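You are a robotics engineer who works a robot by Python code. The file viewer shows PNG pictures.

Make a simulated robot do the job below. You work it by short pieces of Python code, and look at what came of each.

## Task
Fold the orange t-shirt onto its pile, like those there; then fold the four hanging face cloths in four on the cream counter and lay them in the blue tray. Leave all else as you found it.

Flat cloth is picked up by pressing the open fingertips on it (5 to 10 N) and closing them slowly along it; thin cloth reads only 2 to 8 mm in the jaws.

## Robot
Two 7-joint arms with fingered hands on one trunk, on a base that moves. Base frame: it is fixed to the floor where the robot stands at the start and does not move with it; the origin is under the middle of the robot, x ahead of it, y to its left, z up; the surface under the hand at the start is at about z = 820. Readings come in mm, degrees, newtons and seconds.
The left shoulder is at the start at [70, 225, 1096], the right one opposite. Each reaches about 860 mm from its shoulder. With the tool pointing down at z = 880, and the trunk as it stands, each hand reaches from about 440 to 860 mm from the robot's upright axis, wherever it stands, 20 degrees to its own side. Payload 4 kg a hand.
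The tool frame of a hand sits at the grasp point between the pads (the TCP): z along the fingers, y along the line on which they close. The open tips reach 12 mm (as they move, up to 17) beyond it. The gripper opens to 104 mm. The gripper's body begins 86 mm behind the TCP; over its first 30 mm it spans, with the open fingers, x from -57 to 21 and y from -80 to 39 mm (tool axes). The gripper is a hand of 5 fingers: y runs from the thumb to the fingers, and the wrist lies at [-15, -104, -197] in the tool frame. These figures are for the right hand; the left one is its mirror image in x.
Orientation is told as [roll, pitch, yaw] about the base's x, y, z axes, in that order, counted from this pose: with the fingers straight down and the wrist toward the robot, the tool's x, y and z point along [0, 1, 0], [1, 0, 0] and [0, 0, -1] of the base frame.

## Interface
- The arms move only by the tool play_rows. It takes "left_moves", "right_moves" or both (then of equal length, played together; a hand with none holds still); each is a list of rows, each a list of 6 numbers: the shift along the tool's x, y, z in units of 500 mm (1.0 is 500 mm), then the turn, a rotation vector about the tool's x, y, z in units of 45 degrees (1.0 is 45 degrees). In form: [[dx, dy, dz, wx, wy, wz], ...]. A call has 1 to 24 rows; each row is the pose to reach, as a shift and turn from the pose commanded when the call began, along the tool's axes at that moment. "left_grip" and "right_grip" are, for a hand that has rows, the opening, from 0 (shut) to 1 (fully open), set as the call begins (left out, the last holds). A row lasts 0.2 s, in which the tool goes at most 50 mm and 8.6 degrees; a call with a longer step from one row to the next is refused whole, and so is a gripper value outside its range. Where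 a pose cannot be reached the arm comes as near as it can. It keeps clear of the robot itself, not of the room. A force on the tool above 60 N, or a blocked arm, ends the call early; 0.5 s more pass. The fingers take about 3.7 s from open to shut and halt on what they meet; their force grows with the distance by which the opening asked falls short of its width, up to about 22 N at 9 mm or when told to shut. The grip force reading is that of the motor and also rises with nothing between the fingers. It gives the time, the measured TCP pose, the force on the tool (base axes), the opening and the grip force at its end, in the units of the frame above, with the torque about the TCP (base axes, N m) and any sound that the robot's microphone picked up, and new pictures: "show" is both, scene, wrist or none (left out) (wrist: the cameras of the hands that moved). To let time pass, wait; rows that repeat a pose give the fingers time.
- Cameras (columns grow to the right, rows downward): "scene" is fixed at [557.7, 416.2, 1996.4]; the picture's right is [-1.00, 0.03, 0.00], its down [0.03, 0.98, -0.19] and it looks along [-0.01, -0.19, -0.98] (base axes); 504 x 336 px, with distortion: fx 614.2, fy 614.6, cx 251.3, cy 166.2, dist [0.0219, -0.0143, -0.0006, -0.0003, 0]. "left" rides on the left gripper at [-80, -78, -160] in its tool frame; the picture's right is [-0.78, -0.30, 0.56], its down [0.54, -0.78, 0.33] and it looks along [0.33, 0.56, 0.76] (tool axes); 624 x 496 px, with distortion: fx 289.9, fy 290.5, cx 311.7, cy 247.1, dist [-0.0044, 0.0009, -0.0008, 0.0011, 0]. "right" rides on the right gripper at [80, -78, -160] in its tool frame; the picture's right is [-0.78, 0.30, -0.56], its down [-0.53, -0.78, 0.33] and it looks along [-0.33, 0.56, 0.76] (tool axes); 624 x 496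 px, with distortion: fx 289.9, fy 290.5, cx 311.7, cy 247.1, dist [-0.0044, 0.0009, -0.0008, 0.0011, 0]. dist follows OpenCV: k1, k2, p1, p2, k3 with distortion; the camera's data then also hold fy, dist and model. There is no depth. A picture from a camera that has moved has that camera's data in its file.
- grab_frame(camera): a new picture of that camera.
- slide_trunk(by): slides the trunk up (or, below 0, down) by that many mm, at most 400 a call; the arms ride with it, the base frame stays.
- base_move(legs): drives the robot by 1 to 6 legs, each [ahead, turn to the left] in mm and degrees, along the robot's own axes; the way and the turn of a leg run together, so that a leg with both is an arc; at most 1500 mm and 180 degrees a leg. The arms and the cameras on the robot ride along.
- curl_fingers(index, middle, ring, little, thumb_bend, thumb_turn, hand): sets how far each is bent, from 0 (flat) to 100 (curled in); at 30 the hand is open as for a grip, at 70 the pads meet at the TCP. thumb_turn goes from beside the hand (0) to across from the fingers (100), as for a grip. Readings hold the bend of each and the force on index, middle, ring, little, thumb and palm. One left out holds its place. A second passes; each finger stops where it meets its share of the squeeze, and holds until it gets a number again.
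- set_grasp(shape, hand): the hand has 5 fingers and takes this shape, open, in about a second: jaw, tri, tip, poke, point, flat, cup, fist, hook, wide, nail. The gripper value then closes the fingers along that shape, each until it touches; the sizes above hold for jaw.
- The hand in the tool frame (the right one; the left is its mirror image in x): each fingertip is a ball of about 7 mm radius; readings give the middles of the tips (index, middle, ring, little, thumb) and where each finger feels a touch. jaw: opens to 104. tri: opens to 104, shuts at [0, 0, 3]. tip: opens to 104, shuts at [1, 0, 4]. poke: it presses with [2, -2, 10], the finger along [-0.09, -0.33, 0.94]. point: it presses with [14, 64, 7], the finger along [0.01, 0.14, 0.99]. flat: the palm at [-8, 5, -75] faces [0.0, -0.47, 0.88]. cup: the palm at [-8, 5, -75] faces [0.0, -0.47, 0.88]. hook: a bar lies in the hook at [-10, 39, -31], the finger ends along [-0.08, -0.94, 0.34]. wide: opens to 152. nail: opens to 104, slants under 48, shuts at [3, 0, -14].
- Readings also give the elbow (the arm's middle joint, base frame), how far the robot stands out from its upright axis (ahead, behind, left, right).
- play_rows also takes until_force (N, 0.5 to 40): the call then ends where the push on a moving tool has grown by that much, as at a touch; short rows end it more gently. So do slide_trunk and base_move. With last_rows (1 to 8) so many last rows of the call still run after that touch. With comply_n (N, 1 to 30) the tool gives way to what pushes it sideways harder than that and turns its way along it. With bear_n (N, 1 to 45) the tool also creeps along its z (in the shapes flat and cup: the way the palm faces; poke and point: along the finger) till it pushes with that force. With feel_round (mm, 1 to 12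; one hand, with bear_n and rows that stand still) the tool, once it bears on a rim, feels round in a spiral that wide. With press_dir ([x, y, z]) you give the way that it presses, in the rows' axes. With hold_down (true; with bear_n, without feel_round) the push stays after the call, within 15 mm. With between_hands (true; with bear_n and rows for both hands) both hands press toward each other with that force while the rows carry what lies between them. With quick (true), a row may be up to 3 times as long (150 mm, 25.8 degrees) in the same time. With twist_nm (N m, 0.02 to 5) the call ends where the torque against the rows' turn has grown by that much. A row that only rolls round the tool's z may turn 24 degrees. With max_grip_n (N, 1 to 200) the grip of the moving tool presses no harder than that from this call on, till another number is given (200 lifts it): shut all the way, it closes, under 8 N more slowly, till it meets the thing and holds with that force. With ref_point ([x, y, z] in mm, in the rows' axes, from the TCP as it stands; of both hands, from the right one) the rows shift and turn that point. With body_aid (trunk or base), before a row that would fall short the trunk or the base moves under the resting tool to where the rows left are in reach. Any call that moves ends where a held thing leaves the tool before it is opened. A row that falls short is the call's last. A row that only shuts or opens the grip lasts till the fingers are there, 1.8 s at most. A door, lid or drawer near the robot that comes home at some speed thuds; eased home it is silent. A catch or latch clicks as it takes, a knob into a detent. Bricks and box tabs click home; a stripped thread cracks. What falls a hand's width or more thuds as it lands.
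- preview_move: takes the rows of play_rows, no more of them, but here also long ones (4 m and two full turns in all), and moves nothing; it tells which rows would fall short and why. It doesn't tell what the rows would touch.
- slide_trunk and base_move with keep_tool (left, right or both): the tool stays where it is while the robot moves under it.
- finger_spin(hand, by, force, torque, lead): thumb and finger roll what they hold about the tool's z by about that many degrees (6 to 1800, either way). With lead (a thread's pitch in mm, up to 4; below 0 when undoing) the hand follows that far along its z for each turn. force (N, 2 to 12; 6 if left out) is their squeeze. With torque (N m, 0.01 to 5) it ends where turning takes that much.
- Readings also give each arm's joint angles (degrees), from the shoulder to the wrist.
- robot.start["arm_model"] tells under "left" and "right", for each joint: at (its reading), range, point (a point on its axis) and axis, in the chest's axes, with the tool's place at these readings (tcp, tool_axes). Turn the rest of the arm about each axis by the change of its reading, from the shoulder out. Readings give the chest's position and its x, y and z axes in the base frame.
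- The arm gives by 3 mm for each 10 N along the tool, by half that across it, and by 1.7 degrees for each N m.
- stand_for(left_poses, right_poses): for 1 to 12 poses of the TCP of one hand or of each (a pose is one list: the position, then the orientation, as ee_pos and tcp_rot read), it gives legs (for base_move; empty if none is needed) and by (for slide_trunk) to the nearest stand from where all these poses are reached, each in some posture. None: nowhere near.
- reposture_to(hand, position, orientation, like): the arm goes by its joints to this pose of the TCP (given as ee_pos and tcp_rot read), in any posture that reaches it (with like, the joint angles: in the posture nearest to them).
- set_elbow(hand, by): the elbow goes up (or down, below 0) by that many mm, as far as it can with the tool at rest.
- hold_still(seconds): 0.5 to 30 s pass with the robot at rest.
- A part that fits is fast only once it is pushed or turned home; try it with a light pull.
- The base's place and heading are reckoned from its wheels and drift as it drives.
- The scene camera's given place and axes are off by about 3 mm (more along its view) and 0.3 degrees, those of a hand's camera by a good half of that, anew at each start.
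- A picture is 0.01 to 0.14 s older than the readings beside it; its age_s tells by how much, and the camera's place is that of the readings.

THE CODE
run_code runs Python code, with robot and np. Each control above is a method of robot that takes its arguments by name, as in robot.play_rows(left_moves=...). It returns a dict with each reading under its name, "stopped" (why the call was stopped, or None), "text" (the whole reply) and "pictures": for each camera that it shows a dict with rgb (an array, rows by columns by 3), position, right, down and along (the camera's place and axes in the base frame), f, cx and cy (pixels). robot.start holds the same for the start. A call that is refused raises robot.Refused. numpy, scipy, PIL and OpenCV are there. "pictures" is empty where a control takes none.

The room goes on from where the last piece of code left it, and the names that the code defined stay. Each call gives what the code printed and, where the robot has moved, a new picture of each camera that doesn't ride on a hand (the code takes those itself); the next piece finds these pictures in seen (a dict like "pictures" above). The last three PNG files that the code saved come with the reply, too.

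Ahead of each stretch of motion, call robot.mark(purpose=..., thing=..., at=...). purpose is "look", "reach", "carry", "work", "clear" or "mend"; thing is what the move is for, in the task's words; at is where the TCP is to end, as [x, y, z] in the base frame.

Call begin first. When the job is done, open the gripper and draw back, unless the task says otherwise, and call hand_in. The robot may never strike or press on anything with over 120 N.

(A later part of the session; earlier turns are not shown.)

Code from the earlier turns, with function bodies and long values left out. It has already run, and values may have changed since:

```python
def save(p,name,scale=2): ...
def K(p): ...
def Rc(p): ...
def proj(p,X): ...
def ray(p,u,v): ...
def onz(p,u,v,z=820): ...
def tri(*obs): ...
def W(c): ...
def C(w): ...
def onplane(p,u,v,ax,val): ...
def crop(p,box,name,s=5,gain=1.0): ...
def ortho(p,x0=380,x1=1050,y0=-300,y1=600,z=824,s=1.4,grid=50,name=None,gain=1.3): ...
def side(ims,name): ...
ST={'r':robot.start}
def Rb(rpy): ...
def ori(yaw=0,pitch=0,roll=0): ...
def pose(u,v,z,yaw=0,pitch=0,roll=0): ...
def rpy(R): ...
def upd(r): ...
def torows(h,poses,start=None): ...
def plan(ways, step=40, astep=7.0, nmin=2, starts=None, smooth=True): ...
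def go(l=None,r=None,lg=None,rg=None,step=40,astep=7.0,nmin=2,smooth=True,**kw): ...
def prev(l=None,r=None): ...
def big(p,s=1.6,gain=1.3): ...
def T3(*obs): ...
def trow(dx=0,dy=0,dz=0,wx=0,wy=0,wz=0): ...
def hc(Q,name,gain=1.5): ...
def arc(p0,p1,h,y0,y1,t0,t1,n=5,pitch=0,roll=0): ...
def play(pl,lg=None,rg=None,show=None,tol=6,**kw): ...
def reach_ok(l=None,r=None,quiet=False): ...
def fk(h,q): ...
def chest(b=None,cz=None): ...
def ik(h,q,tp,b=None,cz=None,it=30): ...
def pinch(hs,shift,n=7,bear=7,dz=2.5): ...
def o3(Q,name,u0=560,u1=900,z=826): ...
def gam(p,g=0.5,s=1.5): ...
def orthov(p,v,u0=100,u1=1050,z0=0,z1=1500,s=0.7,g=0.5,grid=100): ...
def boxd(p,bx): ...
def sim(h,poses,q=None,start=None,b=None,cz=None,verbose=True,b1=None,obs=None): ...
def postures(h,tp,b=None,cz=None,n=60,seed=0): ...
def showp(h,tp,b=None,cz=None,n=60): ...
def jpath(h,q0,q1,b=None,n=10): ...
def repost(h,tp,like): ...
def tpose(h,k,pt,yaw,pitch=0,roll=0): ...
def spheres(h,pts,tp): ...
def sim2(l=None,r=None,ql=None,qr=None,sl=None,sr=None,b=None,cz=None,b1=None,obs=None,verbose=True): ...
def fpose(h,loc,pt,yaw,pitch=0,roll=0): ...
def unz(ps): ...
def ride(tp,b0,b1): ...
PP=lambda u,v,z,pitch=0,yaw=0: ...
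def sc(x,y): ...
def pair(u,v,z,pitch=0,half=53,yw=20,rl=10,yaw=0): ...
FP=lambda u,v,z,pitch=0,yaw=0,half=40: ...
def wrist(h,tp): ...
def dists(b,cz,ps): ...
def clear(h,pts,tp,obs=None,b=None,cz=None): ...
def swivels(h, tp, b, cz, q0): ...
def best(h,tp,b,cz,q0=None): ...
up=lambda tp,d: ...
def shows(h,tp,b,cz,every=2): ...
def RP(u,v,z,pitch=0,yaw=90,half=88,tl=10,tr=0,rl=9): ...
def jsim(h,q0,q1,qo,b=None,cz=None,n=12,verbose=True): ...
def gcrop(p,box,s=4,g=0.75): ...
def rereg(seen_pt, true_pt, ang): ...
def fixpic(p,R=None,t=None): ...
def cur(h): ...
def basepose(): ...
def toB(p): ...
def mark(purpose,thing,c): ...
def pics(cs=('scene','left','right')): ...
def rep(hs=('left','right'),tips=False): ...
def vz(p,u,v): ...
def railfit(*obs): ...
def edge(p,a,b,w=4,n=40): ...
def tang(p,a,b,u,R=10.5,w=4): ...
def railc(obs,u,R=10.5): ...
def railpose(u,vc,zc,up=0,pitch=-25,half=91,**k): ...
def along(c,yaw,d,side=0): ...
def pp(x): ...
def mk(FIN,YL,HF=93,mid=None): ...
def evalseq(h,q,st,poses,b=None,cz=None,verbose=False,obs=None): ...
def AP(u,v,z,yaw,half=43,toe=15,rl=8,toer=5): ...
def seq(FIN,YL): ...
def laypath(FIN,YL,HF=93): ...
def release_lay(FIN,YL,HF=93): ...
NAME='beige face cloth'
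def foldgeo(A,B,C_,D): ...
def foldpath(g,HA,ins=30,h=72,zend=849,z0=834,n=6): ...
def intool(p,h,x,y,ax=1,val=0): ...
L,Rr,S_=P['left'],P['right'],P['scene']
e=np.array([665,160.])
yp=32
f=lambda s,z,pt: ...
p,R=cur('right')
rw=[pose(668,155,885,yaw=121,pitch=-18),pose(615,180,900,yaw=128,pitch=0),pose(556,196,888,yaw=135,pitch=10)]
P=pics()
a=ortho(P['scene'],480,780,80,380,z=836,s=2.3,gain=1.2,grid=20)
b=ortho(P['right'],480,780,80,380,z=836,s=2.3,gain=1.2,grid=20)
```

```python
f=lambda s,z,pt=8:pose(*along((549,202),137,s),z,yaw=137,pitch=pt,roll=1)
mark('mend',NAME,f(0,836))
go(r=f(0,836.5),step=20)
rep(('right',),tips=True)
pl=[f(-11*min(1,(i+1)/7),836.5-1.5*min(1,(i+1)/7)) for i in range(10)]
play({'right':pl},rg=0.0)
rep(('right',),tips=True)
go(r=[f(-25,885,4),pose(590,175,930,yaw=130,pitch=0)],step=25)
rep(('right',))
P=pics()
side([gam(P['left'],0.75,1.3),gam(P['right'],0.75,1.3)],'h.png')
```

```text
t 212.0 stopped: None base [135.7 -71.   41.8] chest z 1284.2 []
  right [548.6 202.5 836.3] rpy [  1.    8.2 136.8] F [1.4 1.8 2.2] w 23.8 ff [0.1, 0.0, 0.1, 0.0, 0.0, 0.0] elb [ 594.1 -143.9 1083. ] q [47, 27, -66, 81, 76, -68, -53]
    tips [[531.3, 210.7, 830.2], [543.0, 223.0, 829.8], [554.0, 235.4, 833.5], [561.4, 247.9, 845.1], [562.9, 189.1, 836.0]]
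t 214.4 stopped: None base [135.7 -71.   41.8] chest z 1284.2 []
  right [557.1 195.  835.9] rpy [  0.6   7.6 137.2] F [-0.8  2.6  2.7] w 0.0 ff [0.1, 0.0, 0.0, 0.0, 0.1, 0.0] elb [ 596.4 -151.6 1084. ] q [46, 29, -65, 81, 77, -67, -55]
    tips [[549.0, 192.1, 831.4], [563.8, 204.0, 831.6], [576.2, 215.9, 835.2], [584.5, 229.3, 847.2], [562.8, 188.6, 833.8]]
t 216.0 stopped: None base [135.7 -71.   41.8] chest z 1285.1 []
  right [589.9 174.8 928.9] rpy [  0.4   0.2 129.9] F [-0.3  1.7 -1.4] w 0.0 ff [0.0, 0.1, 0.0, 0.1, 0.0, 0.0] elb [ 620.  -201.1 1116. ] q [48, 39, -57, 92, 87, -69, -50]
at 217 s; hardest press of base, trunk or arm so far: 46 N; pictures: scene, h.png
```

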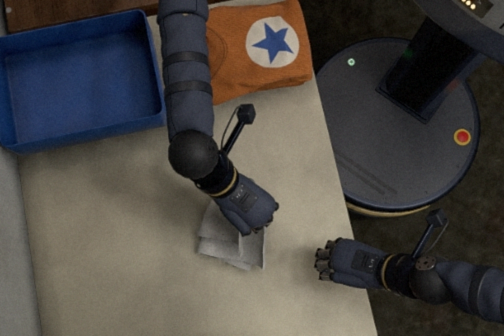

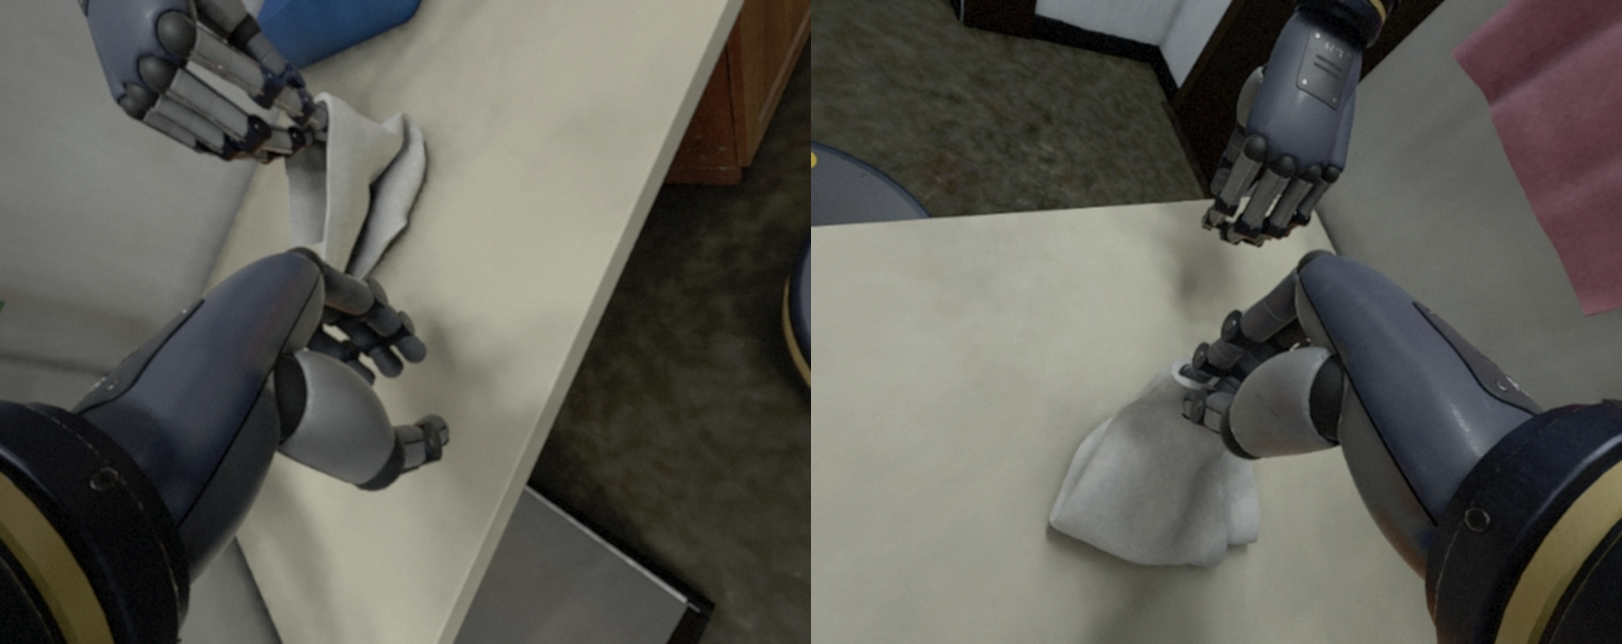

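```python
rw=[pose(585,215,1020,yaw=124),pose(550,312,1078,yaw=120),pose(575,282,1015,yaw=120,pitch=-5),pose(620,220,925,yaw=120,pitch=-12),pose(665,155,865,yaw=120,pitch=-20),pose(688,122,848,yaw=120,pitch=-25)]
l0=cur('left')
lw=[pose(435,275,895,yaw=-15,pitch=-8,roll=0),pose(430,255,900,yaw=5,pitch=-15,roll=-4),pose(435,250,900,yaw=15,pitch=-20,roll=-4),pose(445,250,898,yaw=20,pitch=-22,roll=-4),pose(458,252,895,yaw=23,pitch=-24,roll=-4),pose(465,255,893,yaw=25,pitch=-25,roll=-4)]
sim2(lw,rw)
print(reach_ok(lw,rw))
```

```text
gap 90
    l [435. 275. 895.] err 0 q [98, 30, -143, 112, -12, -20, 108] elb [ 152.  453. 1308.] {}
    r [ 585.  215. 1020.] err 1 q [58, 36, -56, 95, 85, -74, -34] elb [ 637. -165. 1146.] {}
gap 106
    l [430. 255. 900.] err 0 q [88, 34, -136, 121, -12, -45, 113] elb [ 130.  460. 1261.] {}
    r [ 550.  312. 1078.] err 1 q [68, 20, -58, 84, 80, -76, -24] elb [ 624.  -66. 1177.] {}
gap 110
    l [435. 250. 900.] err 0 q [81, 33, -132, 123, -15, -61, 117] elb [ 137.  453. 1226.] {}
    r [ 575.  282. 1015.] err 0 q [58, 27, -56, 86, 82, -68, -33] elb [ 624. -118. 1136.] {}
gap 114
    l [445. 250. 898.] err 0 q [78, 30, -130, 121, -14, -67, 118] elb [ 148.  446. 1210.] {}
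    r [620. 220. 925.] err 0 q [44, 36, -51, 83, 92, -60, -55] elb [ 608. -192. 1095.] {}
gap 135
    l [458. 252. 895.] err 0 q [76, 28, -129, 119, -15, -71, 119] elb [ 158.  439. 1199.] {}
    r [665. 155. 865.] err 0 q [34, 39, -42, 71, 107, -61, -81] elb [ 589. -233. 1074.] {}
gap 196
    l [465. 255. 893.] err 0 q [74, 27, -128, 117, -15, -73, 120] elb [ 163.  435. 1192.] {}
    r [688. 122. 848.] err 0 q [31, 39, -37, 62, 115, -67, -94] elb [ 583. -240. 1068.] {'tray': 16}
True
at 217 s; hardest press of base, trunk or arm so far: 46 N; pictures: scene
```

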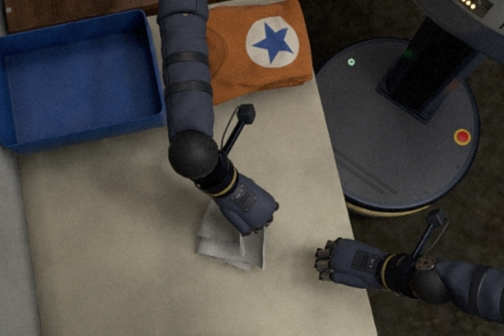

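```python
mark('mend',NAME,rw[1])
go([lw[0],lw[2]],rw[:2],step=34)
rep()
P=pics()
side([gam(P['left'],0.75,1.3),gam(P['right'],0.75,1.3)],'h.png')
```

```text
t 219.0 stopped: None base [135.7 -71.   41.8] chest z 1284.0 []
  left [434.5 249.8 900.3] rpy [ -4.  -20.1  14.9] F [ 0.3 -0.4  0.2] w 30.3 ff [0.1, 0.0, 0.0, 0.0, 0.0, 0.0] elb [ 104.5  454.4 1197. ] q [74, 37, -123, 123, -14, -58, 107]
  right [ 550.   311.8 1078.9] rpy [ -0.2  -0.4 120.1] F [ 0.6  0.7 -0.4] w 0.0 ff [0.0, 0.0, 0.1, 0.2, 0.1, 0.0] elb [ 621.8  -67.1 1176. ] q [68, 20, -58, 83, 80, -76, -24]
at 220 s; hardest press of base, trunk or arm so far: 46 N; pictures: scene, h.png
```

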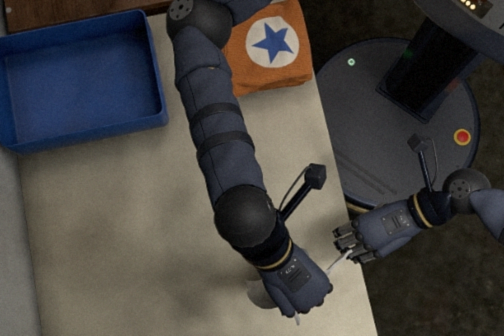

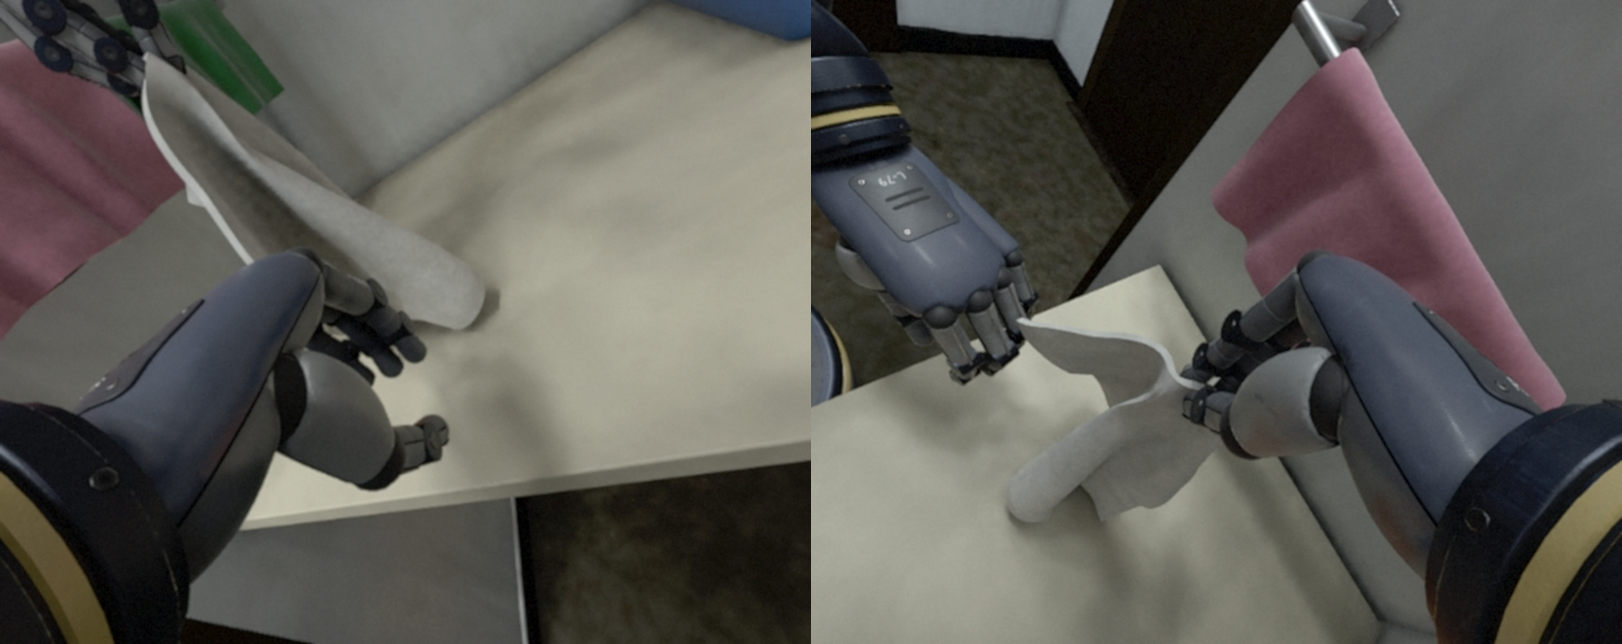

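```python
e=np.array([605,150.]);yp=27
f=lambda d,z,pt,yw=30:pose(*along(e,yp,d),z,yaw=yw,pitch=pt)
rw=[pose(680,285,1100,yaw=75),f(245,1085,-5),f(232,1040,-10),f(170,960,-18),f(95,895,-26),f(30,855,-32),f(0,843,-35)]
sim2(None,rw);print(reach_ok(None,rw))
print(T3((P['right'],161,246),(P['scene'],352,252)))
```

```text
gap 133
    l [435. 250. 900.] err 0 q [73, 37, -123, 123, -14, -58, 107] elb [ 105.  455. 1196.] {}
    r [ 680.  285. 1100.] err 0 q [70, 29, -57, 85, 61, -75, 14] elb [ 646. -112. 1194.] {}
gap 250
    l [435. 250. 900.] err 0 q [73, 37, -123, 123, -14, -58, 107] elb [ 105.  455. 1196.] {}
    r [ 823.  261. 1085.] err 0 q [71, 28, -58, 72, 35, -76, 47] elb [ 644. -103. 1197.] {}
gap 277
    l [435. 250. 900.] err 0 q [73, 37, -123, 123, -14, -58, 107] elb [ 105.  455. 1196.] {}
    r [ 812.  255. 1040.] err 0 q [64, 31, -60, 79, 28, -72, 55] elb [ 640. -127. 1167.] {}
gap 165
    l [435. 250. 900.] err 0 q [73, 37, -123, 123, -14, -58, 107] elb [ 105.  455. 1196.] {}
    r [756. 227. 960.] err 0 q [51, 36, -65, 94, 8, -69, 72] elb [ 621. -176. 1114.] {}
gap 76
    l [435. 250. 900.] err 0 q [73, 37, -123, 123, -14, -58, 107] elb [ 105.  455. 1196.] {}
    r [690. 193. 895.] err 0 q [37, 37, -70, 102, -16, -71, 87] elb [ 589. -214. 1070.] {}
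gap 56
    l [435. 250. 900.] err 0 q [73, 37, -123, 123, -14, -58, 107] elb [ 105.  455. 1196.] {}
    r [632. 164. 855.] err 0 q [28, 36, -75, 105, -34, -76, 96] elb [ 558. -235. 1041.] {}
gap 64
    l [435. 250. 900.] err 0 q [73, 37, -123, 123, -14, -58, 107] elb [ 105.  455. 1196.] {}
    r [605. 150. 843.] err 0 q [24, 35, -78, 105, -42, -79, 100] elb [ 543. -243. 1030.] {}
True
(array([448.3, 287. , 965.1]), [1.3, 1.3])
at 222 s; hardest press of base, trunk or arm so far: 46 N; pictures: scene
```

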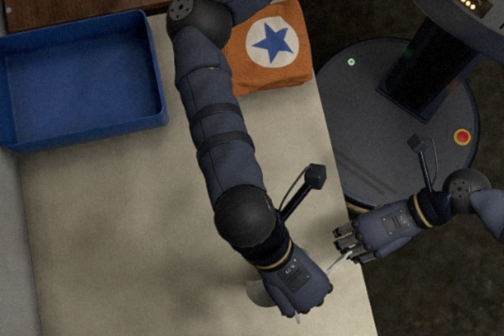

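```python
mark('mend',NAME,rw[-1])
go(r=rw[:2],step=36,astep=7)
rep(('right',))
P=pics()
side([gam(P['left'],0.75,1.3),gam(P['right'],0.75,1.3)],'h.png')
```

```text
t 225.0 stopped: None base [135.7 -71.   41.8] chest z 1283.9 []
  right [ 823.2  260.5 1085.3] rpy [-0.4 -5.1 30.1] F [-0.5  1.8 -0.7] w 0.0 ff [0.0, 0.1, 0.0, 0.0, 0.0, 0.0] elb [ 641.4 -102.4 1197. ] q [71, 27, -58, 71, 35, -77, 47]
at 226 s; hardest press of base, trunk or arm so far: 46 N; pictures: scene, h.png
```

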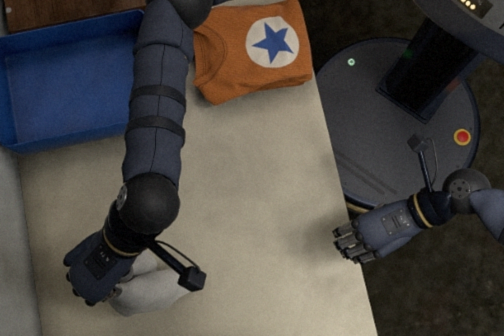

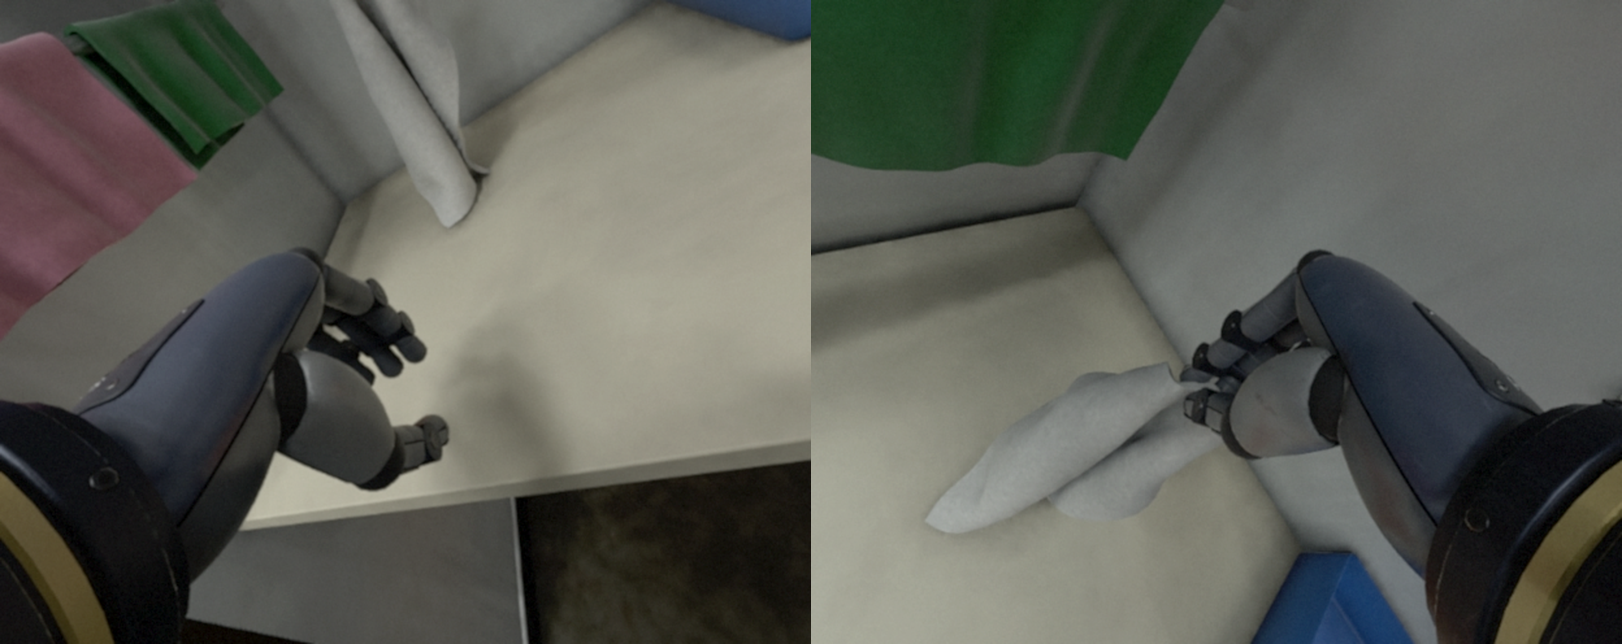

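```python
go(r=f(235,1138,-5),step=25)
upd(robot.hold_still(seconds=0.6))
rep(('right',))
P=pics()
side([gam(P['left'],0.75,1.3),gam(P['right'],0.75,1.3)],'h.png')
gcrop(P['scene'],(60,200,240,336),s=6,g=0.9).save('d.png')
```

```text
t 230.4 stopped: None base [135.7 -71.   41.8] chest z 1283.3 []
  right [ 814.4  257.6 1138. ] rpy [ 0.1 -5.  29.7] F [ 1.1  1.1 -2.6] w 0.0 ff [0.0, 0.0, 0.1, 0.0, 0.1, 0.0] elb [ 648.  -100.8 1222. ] q [76, 28, -57, 74, 38, -82, 47]
at 231 s; hardest press of base, trunk or arm so far: 46 N; pictures: scene, h.png, d.png
```

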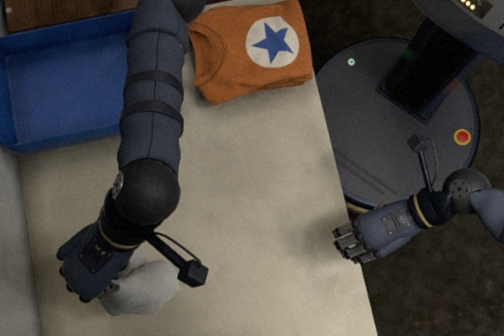

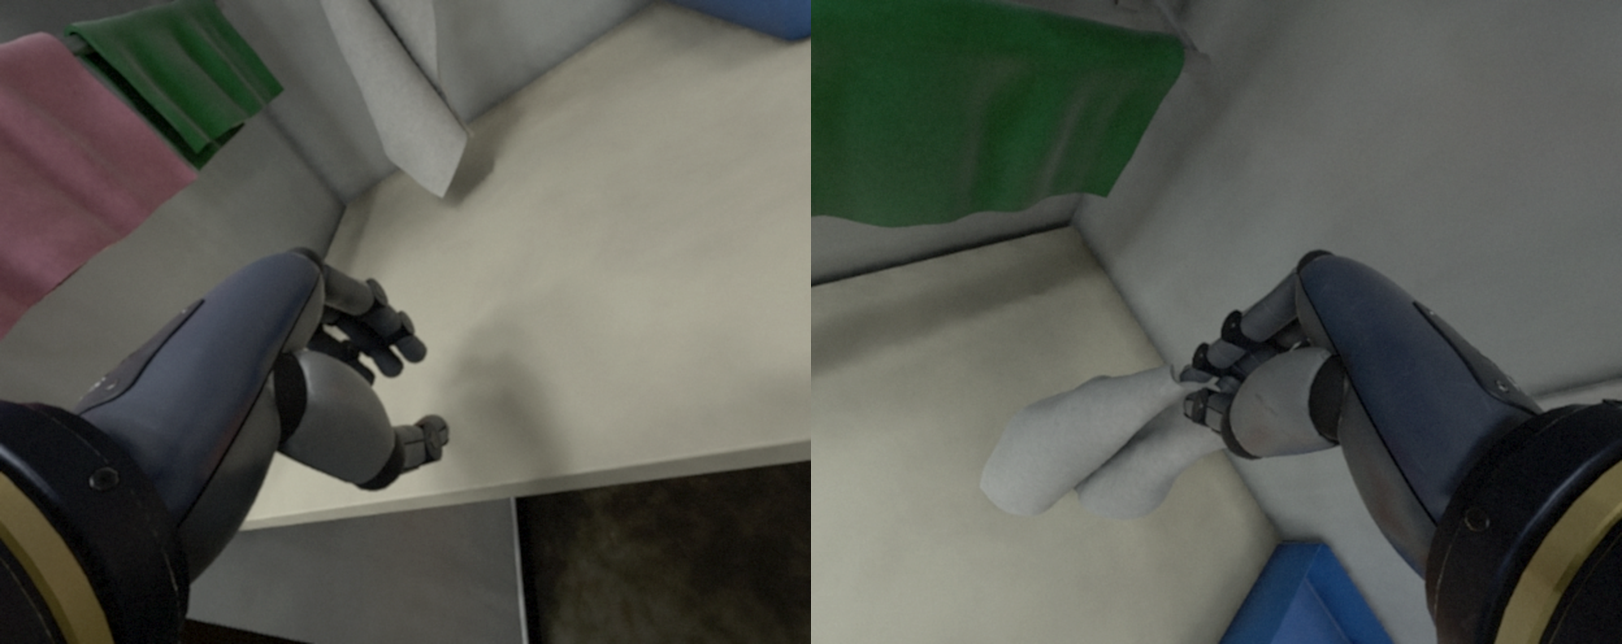

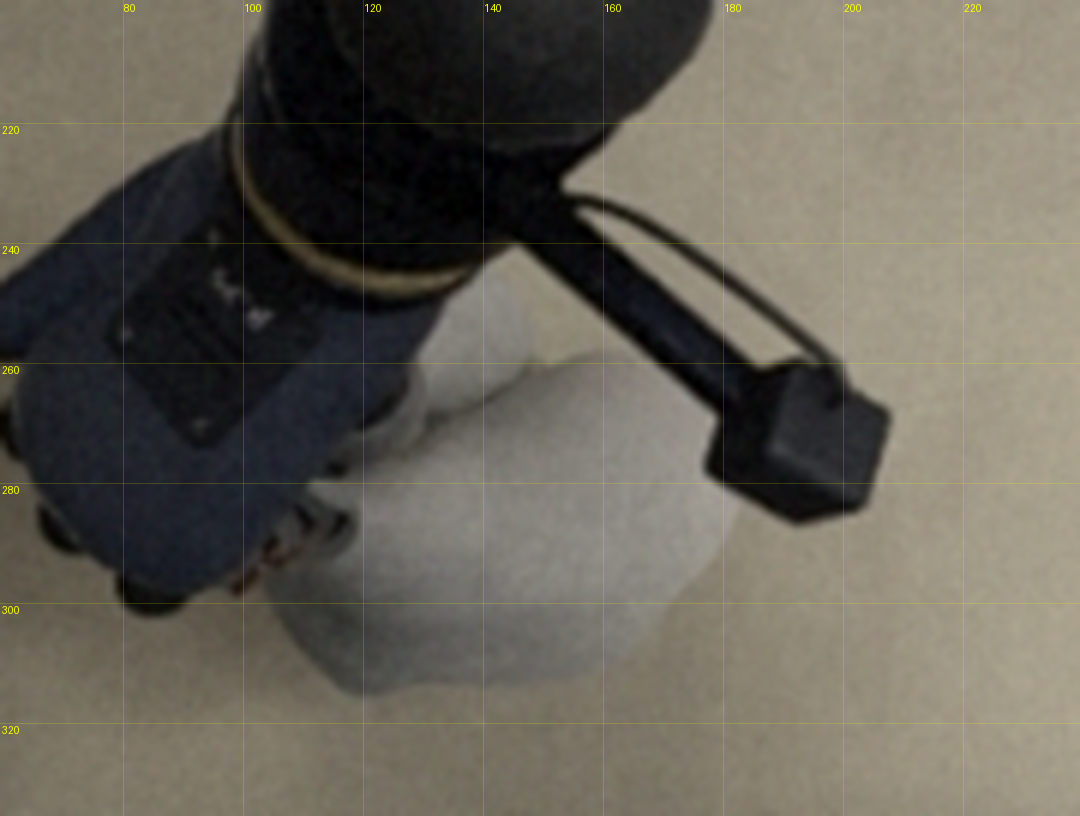

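```python
e=np.array([712,80.]);yp=30
f=lambda s,z,pt=-8,rl=0:pose(*along(e,yp,0,s),z,yaw=32,pitch=pt,roll=rl)
rw=[f(280,1135,-5),f(268,1085),f(205,985),f(120,905),f(45,860),f(0,846)]
sim2(None,rw)
if reach_ok(None,rw):
    mark('mend',NAME,rw[-1])
    go(r=rw,step=34)
rep(('right',))
P=pics()
side([gam(P['left'],0.75,1.3),gam(P['right'],0.75,1.3)],'h.png')
ortho(P['scene'],440,840,0,440,z=828,s=2.2,name='o.png',grid=20)
```

```text
gap 181
    l [435. 250. 900.] err 0 q [74, 37, -123, 123, -14, -58, 107] elb [ 105.  455. 1196.] {}
    r [ 572.  322. 1135.] err 0 q [74, 11, -64, 95, 31, -106, 72] elb [ 603.  -12. 1203.] {}
gap 145
    l [435. 250. 900.] err 0 q [74, 37, -123, 123, -14, -58, 107] elb [ 105.  455. 1196.] {}
    r [ 578.  312. 1085.] err 0 q [69, 14, -68, 100, 25, -102, 75] elb [ 607.  -35. 1173.] {}
gap 112
    l [435. 250. 900.] err 0 q [74, 37, -123, 123, -14, -58, 107] elb [ 105.  455. 1196.] {}
    r [610. 258. 985.] err 1 q [58, 26, -73, 105, 18, -91, 79] elb [ 618. -112. 1128.] {}
gap 88
    l [435. 250. 900.] err 0 q [74, 37, -123, 123, -14, -58, 107] elb [ 105.  455. 1196.] {}
    r [652. 184. 905.] err 1 q [49, 39, -76, 107, 13, -77, 81] elb [ 621. -199. 1112.] {}
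gap 95
    l [435. 250. 900.] err 0 q [74, 37, -123, 123, -14, -58, 107] elb [ 105.  455. 1196.] {}
    r [690. 119. 860.] err 0 q [44, 49, -76, 106, 9, -65, 83] elb [ 617. -262. 1121.] {'fan': 29}
gap 151
    l [435. 250. 900.] err 0 q [74, 37, -123, 123, -14, -58, 107] elb [ 105.  455. 1196.] {}
    r [712.  80. 846.] err 0 q [42, 55, -76, 106, 8, -58, 84] elb [ 615. -294. 1134.] {'fan': 25}
t 240.4 stopped: None base [135.7 -71.   41.8] chest z 1283.5 []
  right [712.7  79.8 846.3] rpy [ 0.1 -8.3 32.1] F [-0.1  1.5  0.5] w 0.0 ff [0.0, 0.0, 0.0, 0.0, 0.0, 0.1] elb [ 623.9 -288.1 1151. ] q [48, 56, -85, 105, 8, -57, 88]
at 241 s; hardest press of base, trunk or arm so far: 46 N; pictures: scene, h.png, o.png
```

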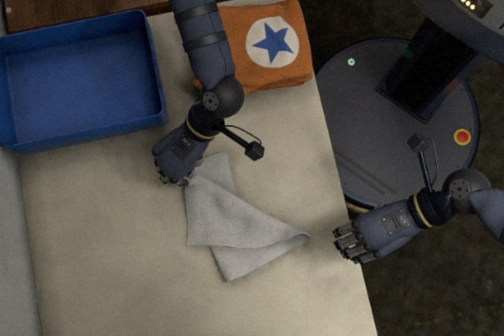

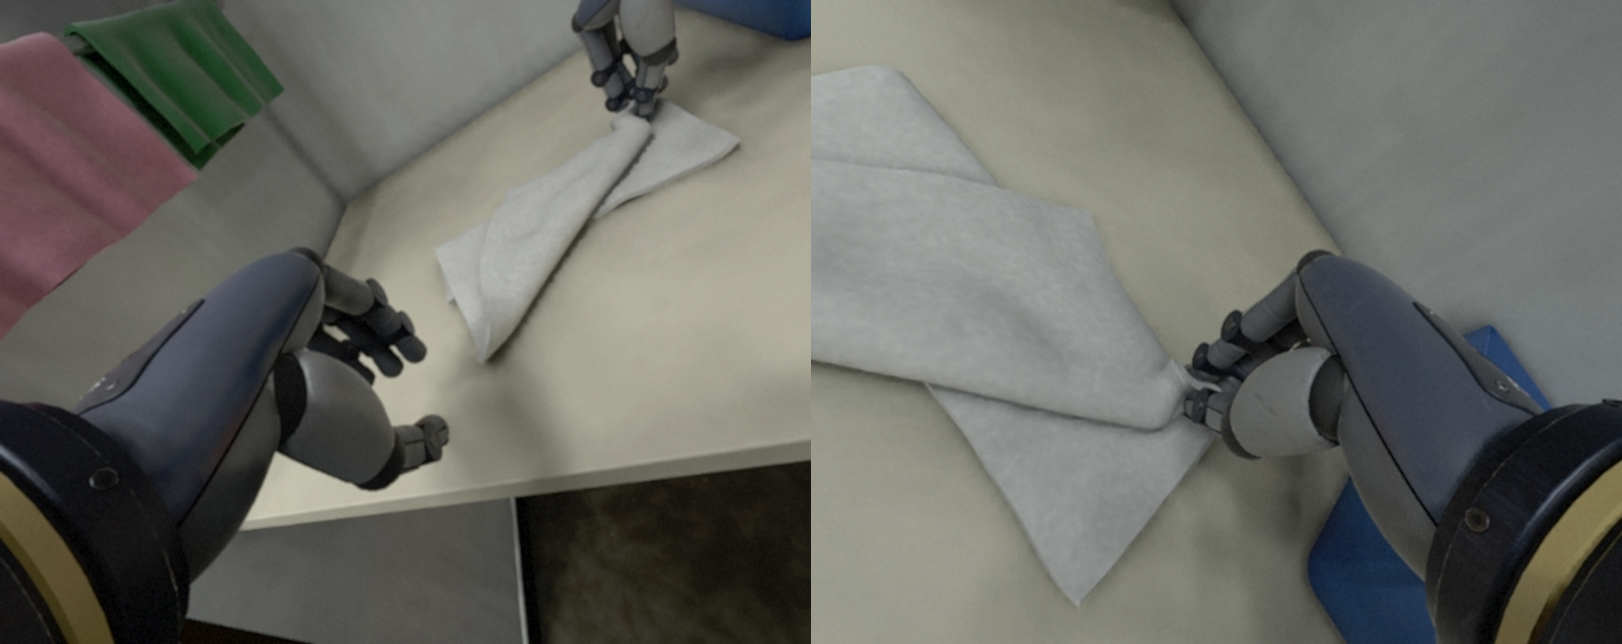

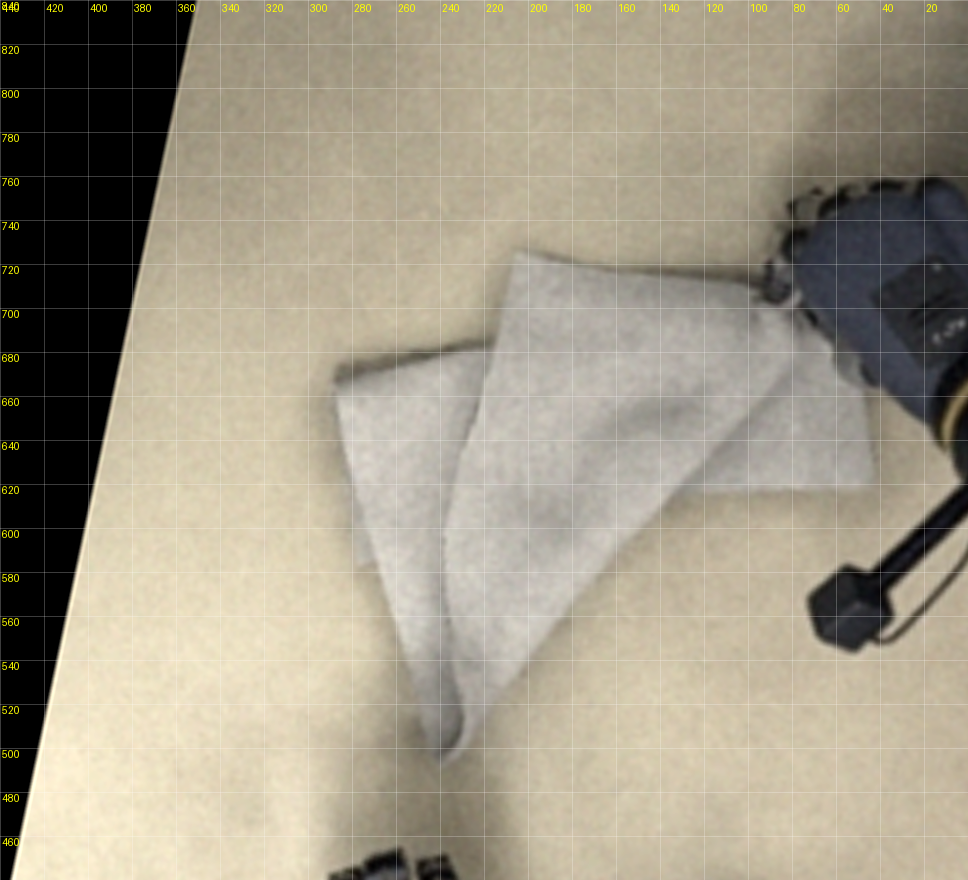

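```python
p,R=cur('right')
rw=[pose(708,92,880,yaw=36,pitch=-4),pose(706,165,885,yaw=58,pitch=2),pose(705,194,862,yaw=80,pitch=0,roll=2)]
sim2(None,rw)
mark('mend',NAME,rw[-1])
go(r=[(p+[0,0,4],R)],rg=0.24,nmin=5)
if reach_ok(None,rw): go(r=rw,step=32)
rep(('right',),tips=True)
P=pics()
side([gam(P['left'],0.75,1.3),gam(P['right'],0.75,1.3)],'h.png')
a=ortho(P['left'],600,780,120,300,z=825,s=3.5,gain=1.2,grid=20);b=ortho(P['right'],600,780,120,300,z=825,s=3.5,gain=1.2,grid=20)
side([a,b],'o2.png')
```

```text
gap 180
    l [435. 250. 900.] err 0 q [74, 37, -123, 123, -14, -58, 107] elb [ 105.  455. 1196.] {}
    r [708.  92. 880.] err 0 q [54, 57, -85, 108, 21, -58, 79] elb [ 635. -283. 1170.] {'fan': 6}
gap 169
    l [435. 250. 900.] err 0 q [74, 37, -123, 123, -14, -58, 107] elb [ 105.  455. 1196.] {}
    r [706. 165. 885.] err 0 q [65, 48, -90, 94, 46, -45, 47] elb [ 652. -220. 1183.] {'fan': 6}
gap 171
    l [435. 250. 900.] err 0 q [74, 37, -123, 123, -14, -58, 107] elb [ 105.  455. 1196.] {}
    r [705. 194. 862.] err 0 q [68, 43, -96, 80, 76, -30, 4] elb [ 654. -191. 1185.] {'fan': 33}
t 244.5 stopped: None base [135.7 -71.   41.8] chest z 1285.2 []
  right [705.2 194.3 861.5] rpy [ 2.   0.3 80.1] F [ 0.4  1.7 -0.1] w 25.5 ff [0.0, 0.0, 0.0, 0.0, 0.0, 0.1] elb [ 651.3 -189.7 1185. ] q [68, 42, -96, 79, 77, -30, 2]
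    tips [[702.7, 214.9, 857.9], [719.4, 211.3, 856.7], [734.5, 209.3, 860.8], [752.3, 208.1, 871.3], [702.1, 174.8, 858.4]]
at 245 s; hardest press of base, trunk or arm so far: 46 N; pictures: scene, h.png, o2.png
```

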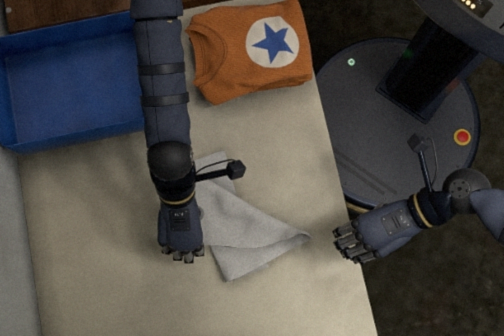

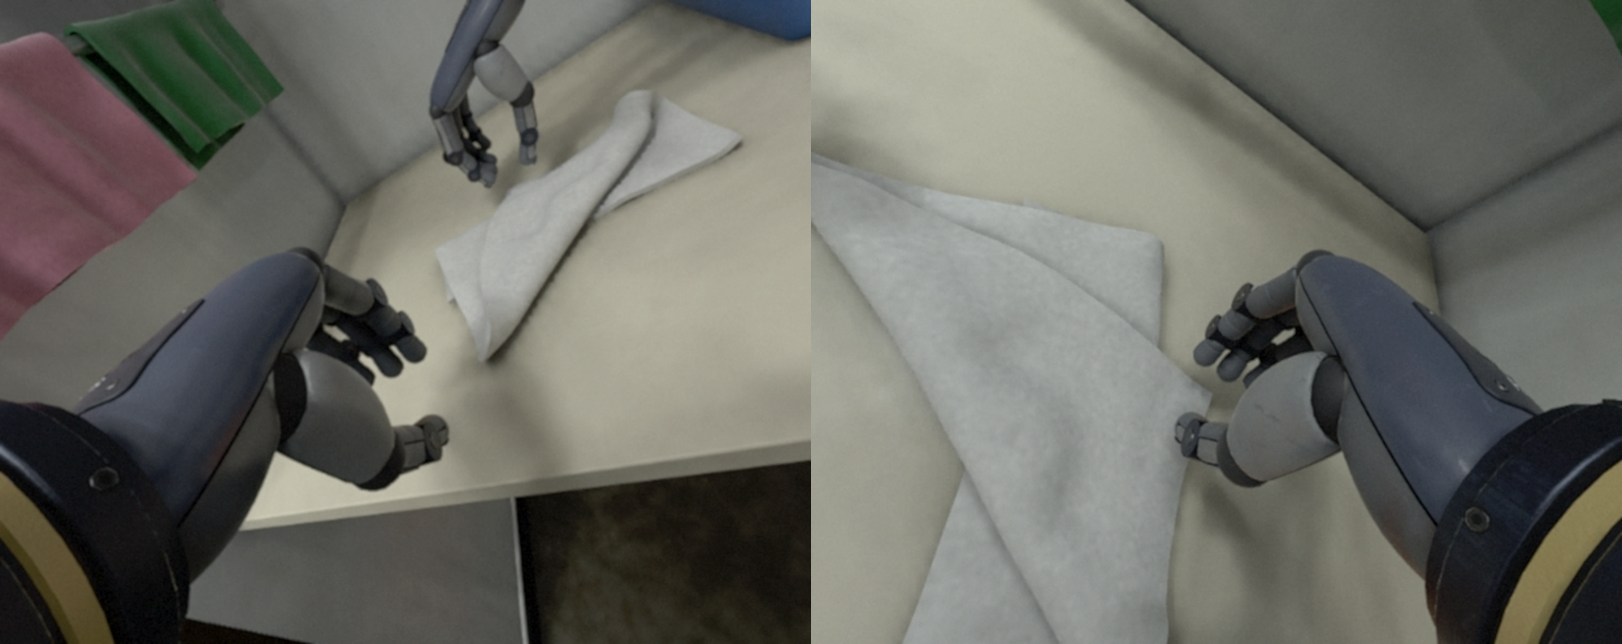

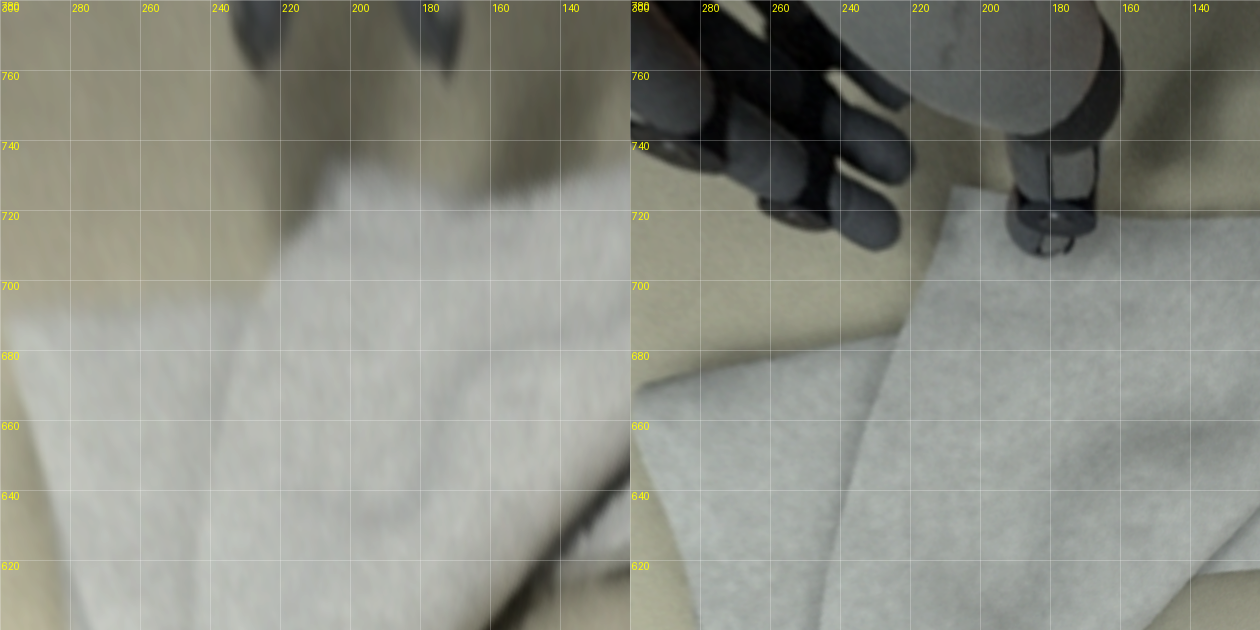

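```python
def safe(l=None,r=None,minc=15,mint=0):
    ok=True
    for h,ps in (('left',l),('right',r)):
        if ps is None: continue
        ps=ps if isinstance(ps,list) else [ps]
        q=np.array(ST['r'][h+'_joint angles'],float);worst={};em=0
        for x in plan({h:ps})[h]:
            q,e,pts=ik(h,q,x);em=max(em,e)
            for k,v in clear(h,pts,x).items(): worst[k]=min(worst.get(k,1e9),v)
        bad={k:v for k,v in worst.items() if v<(mint if k=='torso' else minc)}
        print(h,'end q',np.round(q).astype(int).tolist(),'elb',np.round(pts[3]),'err',round(em),{k:v for k,v in worst.items() if v<35})
        if bad or em>4: ok=False
    return ok and reach_ok(l,r)
k2=pose(707,197,837,yaw=80,roll=2)
flip=[pose(695,160,900,yaw=70),pose(660,105,935,yaw=52,pitch=-5),pose(628,62,900,yaw=36,pitch=-12),pose(614,47,856,yaw=28,pitch=-18)]
hang=[RP(600,215,1000,-15,27,half=103)[1],RP(745,290,1085,-10,30,half=103)[1],RP(650,235,870,-25,33,half=103)[1],RP(700,270,900,0,33,half=103)[1]]
o=sorted(swivels('right',cur('right'),basepose(),None,ST['r']['right_joint angles']),key=lambda x:x[1][3][2])
for q,pts,m,cl in o[:14]:
    out,Q=evalseq('right',q,cur('right'),[k2]+flip+hang)
    print(np.round(q).astype(int).tolist(),np.round(pts[3]),'m',[x[1] for x in out],'cl',[(x[2],x[3][:2]) for x in out])
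```

```text
[26, 4, 2, 80, 28, -78, -39] [ 473. -103.  997.] m [27, 26, 22, 13, 7, 3, 4, 10, 10] cl [(23, 'to'), (23, 'to'), (9, 'to'), (-40, 'to'), (-52, 'to'), (-52, 'to'), (-50, 'to'), (-52, 'to'), (-52, 'to')]
[26, -3, 11, 80, 20, -81, -47] [450. -72. 998.] m [20, 18, 11, 2, 2, 2, 3, 9, 9] cl [(10, 'to'), (2, 'to'), (-43, 'to'), (-52, 'to'), (-52, 'to'), (-52, 'to'), (-50, 'to'), (-52, 'to'), (-52, 'to')]
[26, 11, -8, 80, 35, -74, -33] [ 498. -132. 1002.] m [34, 34, 25, 17, 17, 15, 15, 19, 19] cl [(37, 'to'), (38, 'to'), (36, 'to'), (19, 'to'), (-20, 'to'), (-34, 'to'), (-29, 'to'), (-9, 'to'), (-8, 'to')]
[28, -10, 20, 80, 13, -83, -54] [ 431.  -40. 1007.] m [13, 10, 3, 3, 2, 2, 3, 9, 9] cl [(-4, 'to'), (-18, 'to'), (-50, 'to'), (-52, 'to'), (-52, 'to'), (-52, 'to'), (-50, 'to'), (-52, 'to'), (-52, 'to')]
[27, 18, -17, 80, 42, -69, -26] [ 524. -157. 1014.] m [40, 40, 25, 17, 18, 15, 17, 28, 28] cl [(50, 'to'), (53, 'to'), (58, 'to'), (44, 'to'), (25, 'to'), (22, 'to'), (22, 'to'), (25, 'to'), (26, 'to')]
[31, -16, 30, 80, 5, -84, -61] [ 417.   -9. 1021.] m [7, 4, 2, 2, 2, 2, 3, 9, 9] cl [(-15, 'to'), (-28, 'to'), (-50, 'to'), (-52, 'to'), (-52, 'to'), (-52, 'to'), (-50, 'to'), (-52, 'to'), (-52, 'to')]
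[30, 25, -27, 80, 48, -64, -20] [ 551. -177. 1033.] m [47, 46, 25, 17, 18, 15, 17, 31, 38] cl [(61, 'to'), (66, 'to'), (75, 'to'), (68, 'to'), (52, 'to'), (46, 'to'), (46, 'to'), (43, 'to'), (45, 'to')]
[34, -21, 38, 80, -1, -85, -67] [ 408.   14. 1037.] m [2, 3, 2, 2, 2, 2, 3, 9, 9] cl [(-22, 'to'), (-28, 'to'), (-50, 'to'), (-52, 'to'), (-52, 'to'), (-52, 'to'), (-50, 'to'), (-52, 'to'), (-52, 'to')]
[34, 31, -38, 80, 54, -58, -15] [ 575. -192. 1055.] m [52, 48, 25, 17, 18, 15, 17, 34, 41] cl [(71, 'to'), (77, 'to'), (81, 'fa'), (89, 'to'), (76, 'to'), (69, 'to'), (65, 'to'), (61, 'to'), (64, 'to')]
[40, 35, -49, 80, 59, -52, -11] [ 597. -200. 1080.] m [57, 48, 25, 17, 18, 15, 17, 37, 41] cl [(79, 'to'), (55, 'fa'), (53, 'fa'), (72, 'fa'), (94, 'to'), (88, 'to'), (78, 'to'), (78, 'to'), (77, 'to')]
[46, 39, -60, 80, 64, -47, -7] [ 616. -204. 1106.] m [60, 48, 25, 17, 18, 15, 17, 38, 41] cl [(70, 'fa'), (35, 'fa'), (31, 'fa'), (46, 'fa'), (90, 'fa'), (62, 'fa'), (47, 'fa'), (55, 'fa'), (68, 'fa')]
[53, 41, -72, 80, 68, -41, -3] [ 631. -203. 1133.] m [62, 48, 25, 17, 18, 15, 17, 38, 41] cl [(62, 'fa'), (23, 'fa'), (15, 'fa'), (27, 'fa'), (61, 'fa'), (35, 'fa'), (25, 'fa'), (33, 'fa'), (47, 'fa')]
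[60, 42, -84, 80, 73, -36, 0] [ 644. -198. 1159.] m [63, 48, 25, 17, 18, 15, 17, 38, 41] cl [(59, 'fa'), (17, 'fa'), (5, 'fa'), (14, 'fa'), (40, 'fa'), (17, 'fa'), (10, 'fa'), (20, 'fa'), (34, 'fa')]
[68, 42, -96, 80, 77, -30, 3] [ 653. -189. 1185.] m [51, 48, 25, 17, 18, 15, 17, 38, 41] cl [(63, 'fa'), (17, 'fa'), (-2, 'fa'), (4, 'fa'), (25, 'fa'), (5, 'fa'), (2, 'fa'), (12, 'fa'), (26, 'fa')]
at 245 s; hardest press of base, trunk or arm so far: 46 N; pictures: none, as the robot has not moved
```

```python
mark('mend',NAME,k2)
upd(robot.set_elbow(hand='right',by=-135));rep(('right',))
if safe(None,[k2]+flip):
    go(r=k2,step=16)
    pinch(('right',),-12,n=7,bear=7)
    rep(('right',),tips=True)
    go(r=flip[:2],step=30)
rep(('right',))
P=pics()
side([gam(P['left'],0.75,1.3),gam(P['right'],0.75,1.3)],'h.png')
```

```text
t 246.4 stopped: None base [135.7 -71.   41.8] chest z 1284.0 []
  right [704.6 193.7 862.2] rpy [ 2.   0.3 80. ] F [1.1 1.9 0.2] w 25.5 ff [0.1, 0.0, 0.0, 0.1, 0.1, 0.1] elb [ 572.  -191.2 1053. ] q [34, 30, -37, 80, 54, -59, -16]
right end q [-13, 31, -26, 123, -25, -62, 60] elb [ 410. -344.  999.] err 0 {}
pressed {'right': np.float64(7.4)} {'right': array([707.1, 197.7, 834.7])}
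t 250.9 stopped: None base [135.6 -70.9  41.8] chest z 1284.0 []
  right [704.8 186.8 834.8] rpy [ 1.9 -0.4 80. ] F [0.9 1.1 6.3] w 0.0 ff [0.1, 0.1, 0.0, 0.1, 0.0, 0.1] elb [ 564.9 -195.7 1045. ] q [32, 30, -37, 77, 54, -55, -19]
    tips [[699.7, 192.8, 829.4], [716.0, 191.4, 829.6], [731.7, 182.1, 832.0], [747.7, 180.3, 845.6], [702.8, 178.9, 830.5]]
t 252.7 stopped: None base [135.7 -71.   41.8] chest z 1284.0 []
  right [659.8 103.6 931.6] rpy [-0.1 -5.1 52.1] F [ 0.6  0.9 -0.7] w 0.0 ff [0.0, 0.1, 0.0, 0.0, 0.1, 0.1] elb [ 535.  -295.6 1040. ] q [14, 41, -26, 118, 25, -70, 29]
at 253 s; hardest press of base, trunk or arm so far: 46 N; pictures: scene, h.png
```

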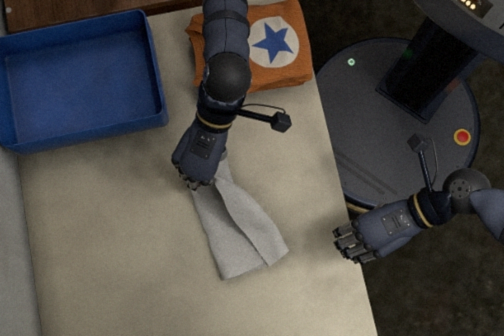

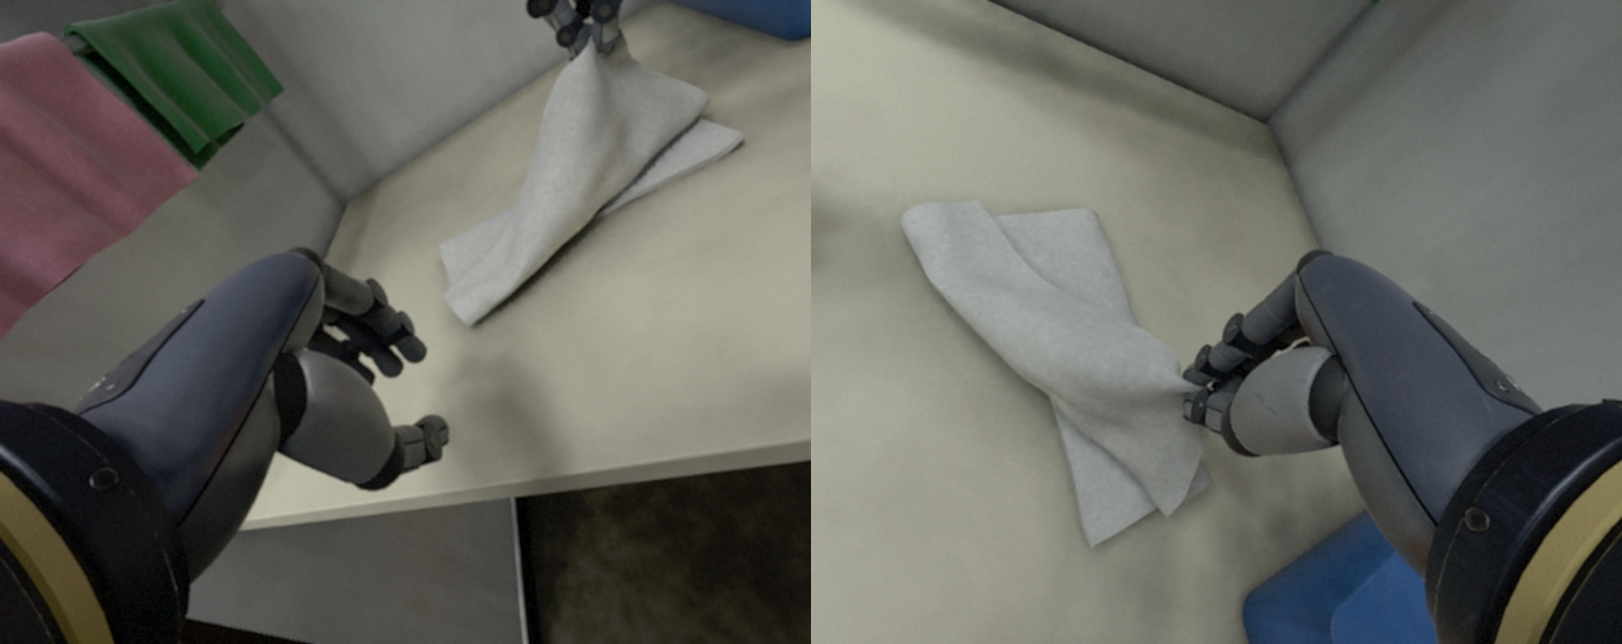

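```python
a=ortho(P['scene'],480,760,20,340,z=830,s=2.2,gain=1.2,grid=20);b=ortho(P['right'],480,760,20,340,z=830,s=2.2,gain=1.2,grid=20)
side([a,b],'o2.png')
a=gcrop(P['left'],(320,20,590,270),s=2.8,g=0.9);b=gcrop(P['right'],(50,130,330,430),s=2.6,g=0.9);side([a,b],'c.png')
```

```text
at 253 s; hardest press of base, trunk or arm so far: 46 N; pictures: o2.png, c.png
```

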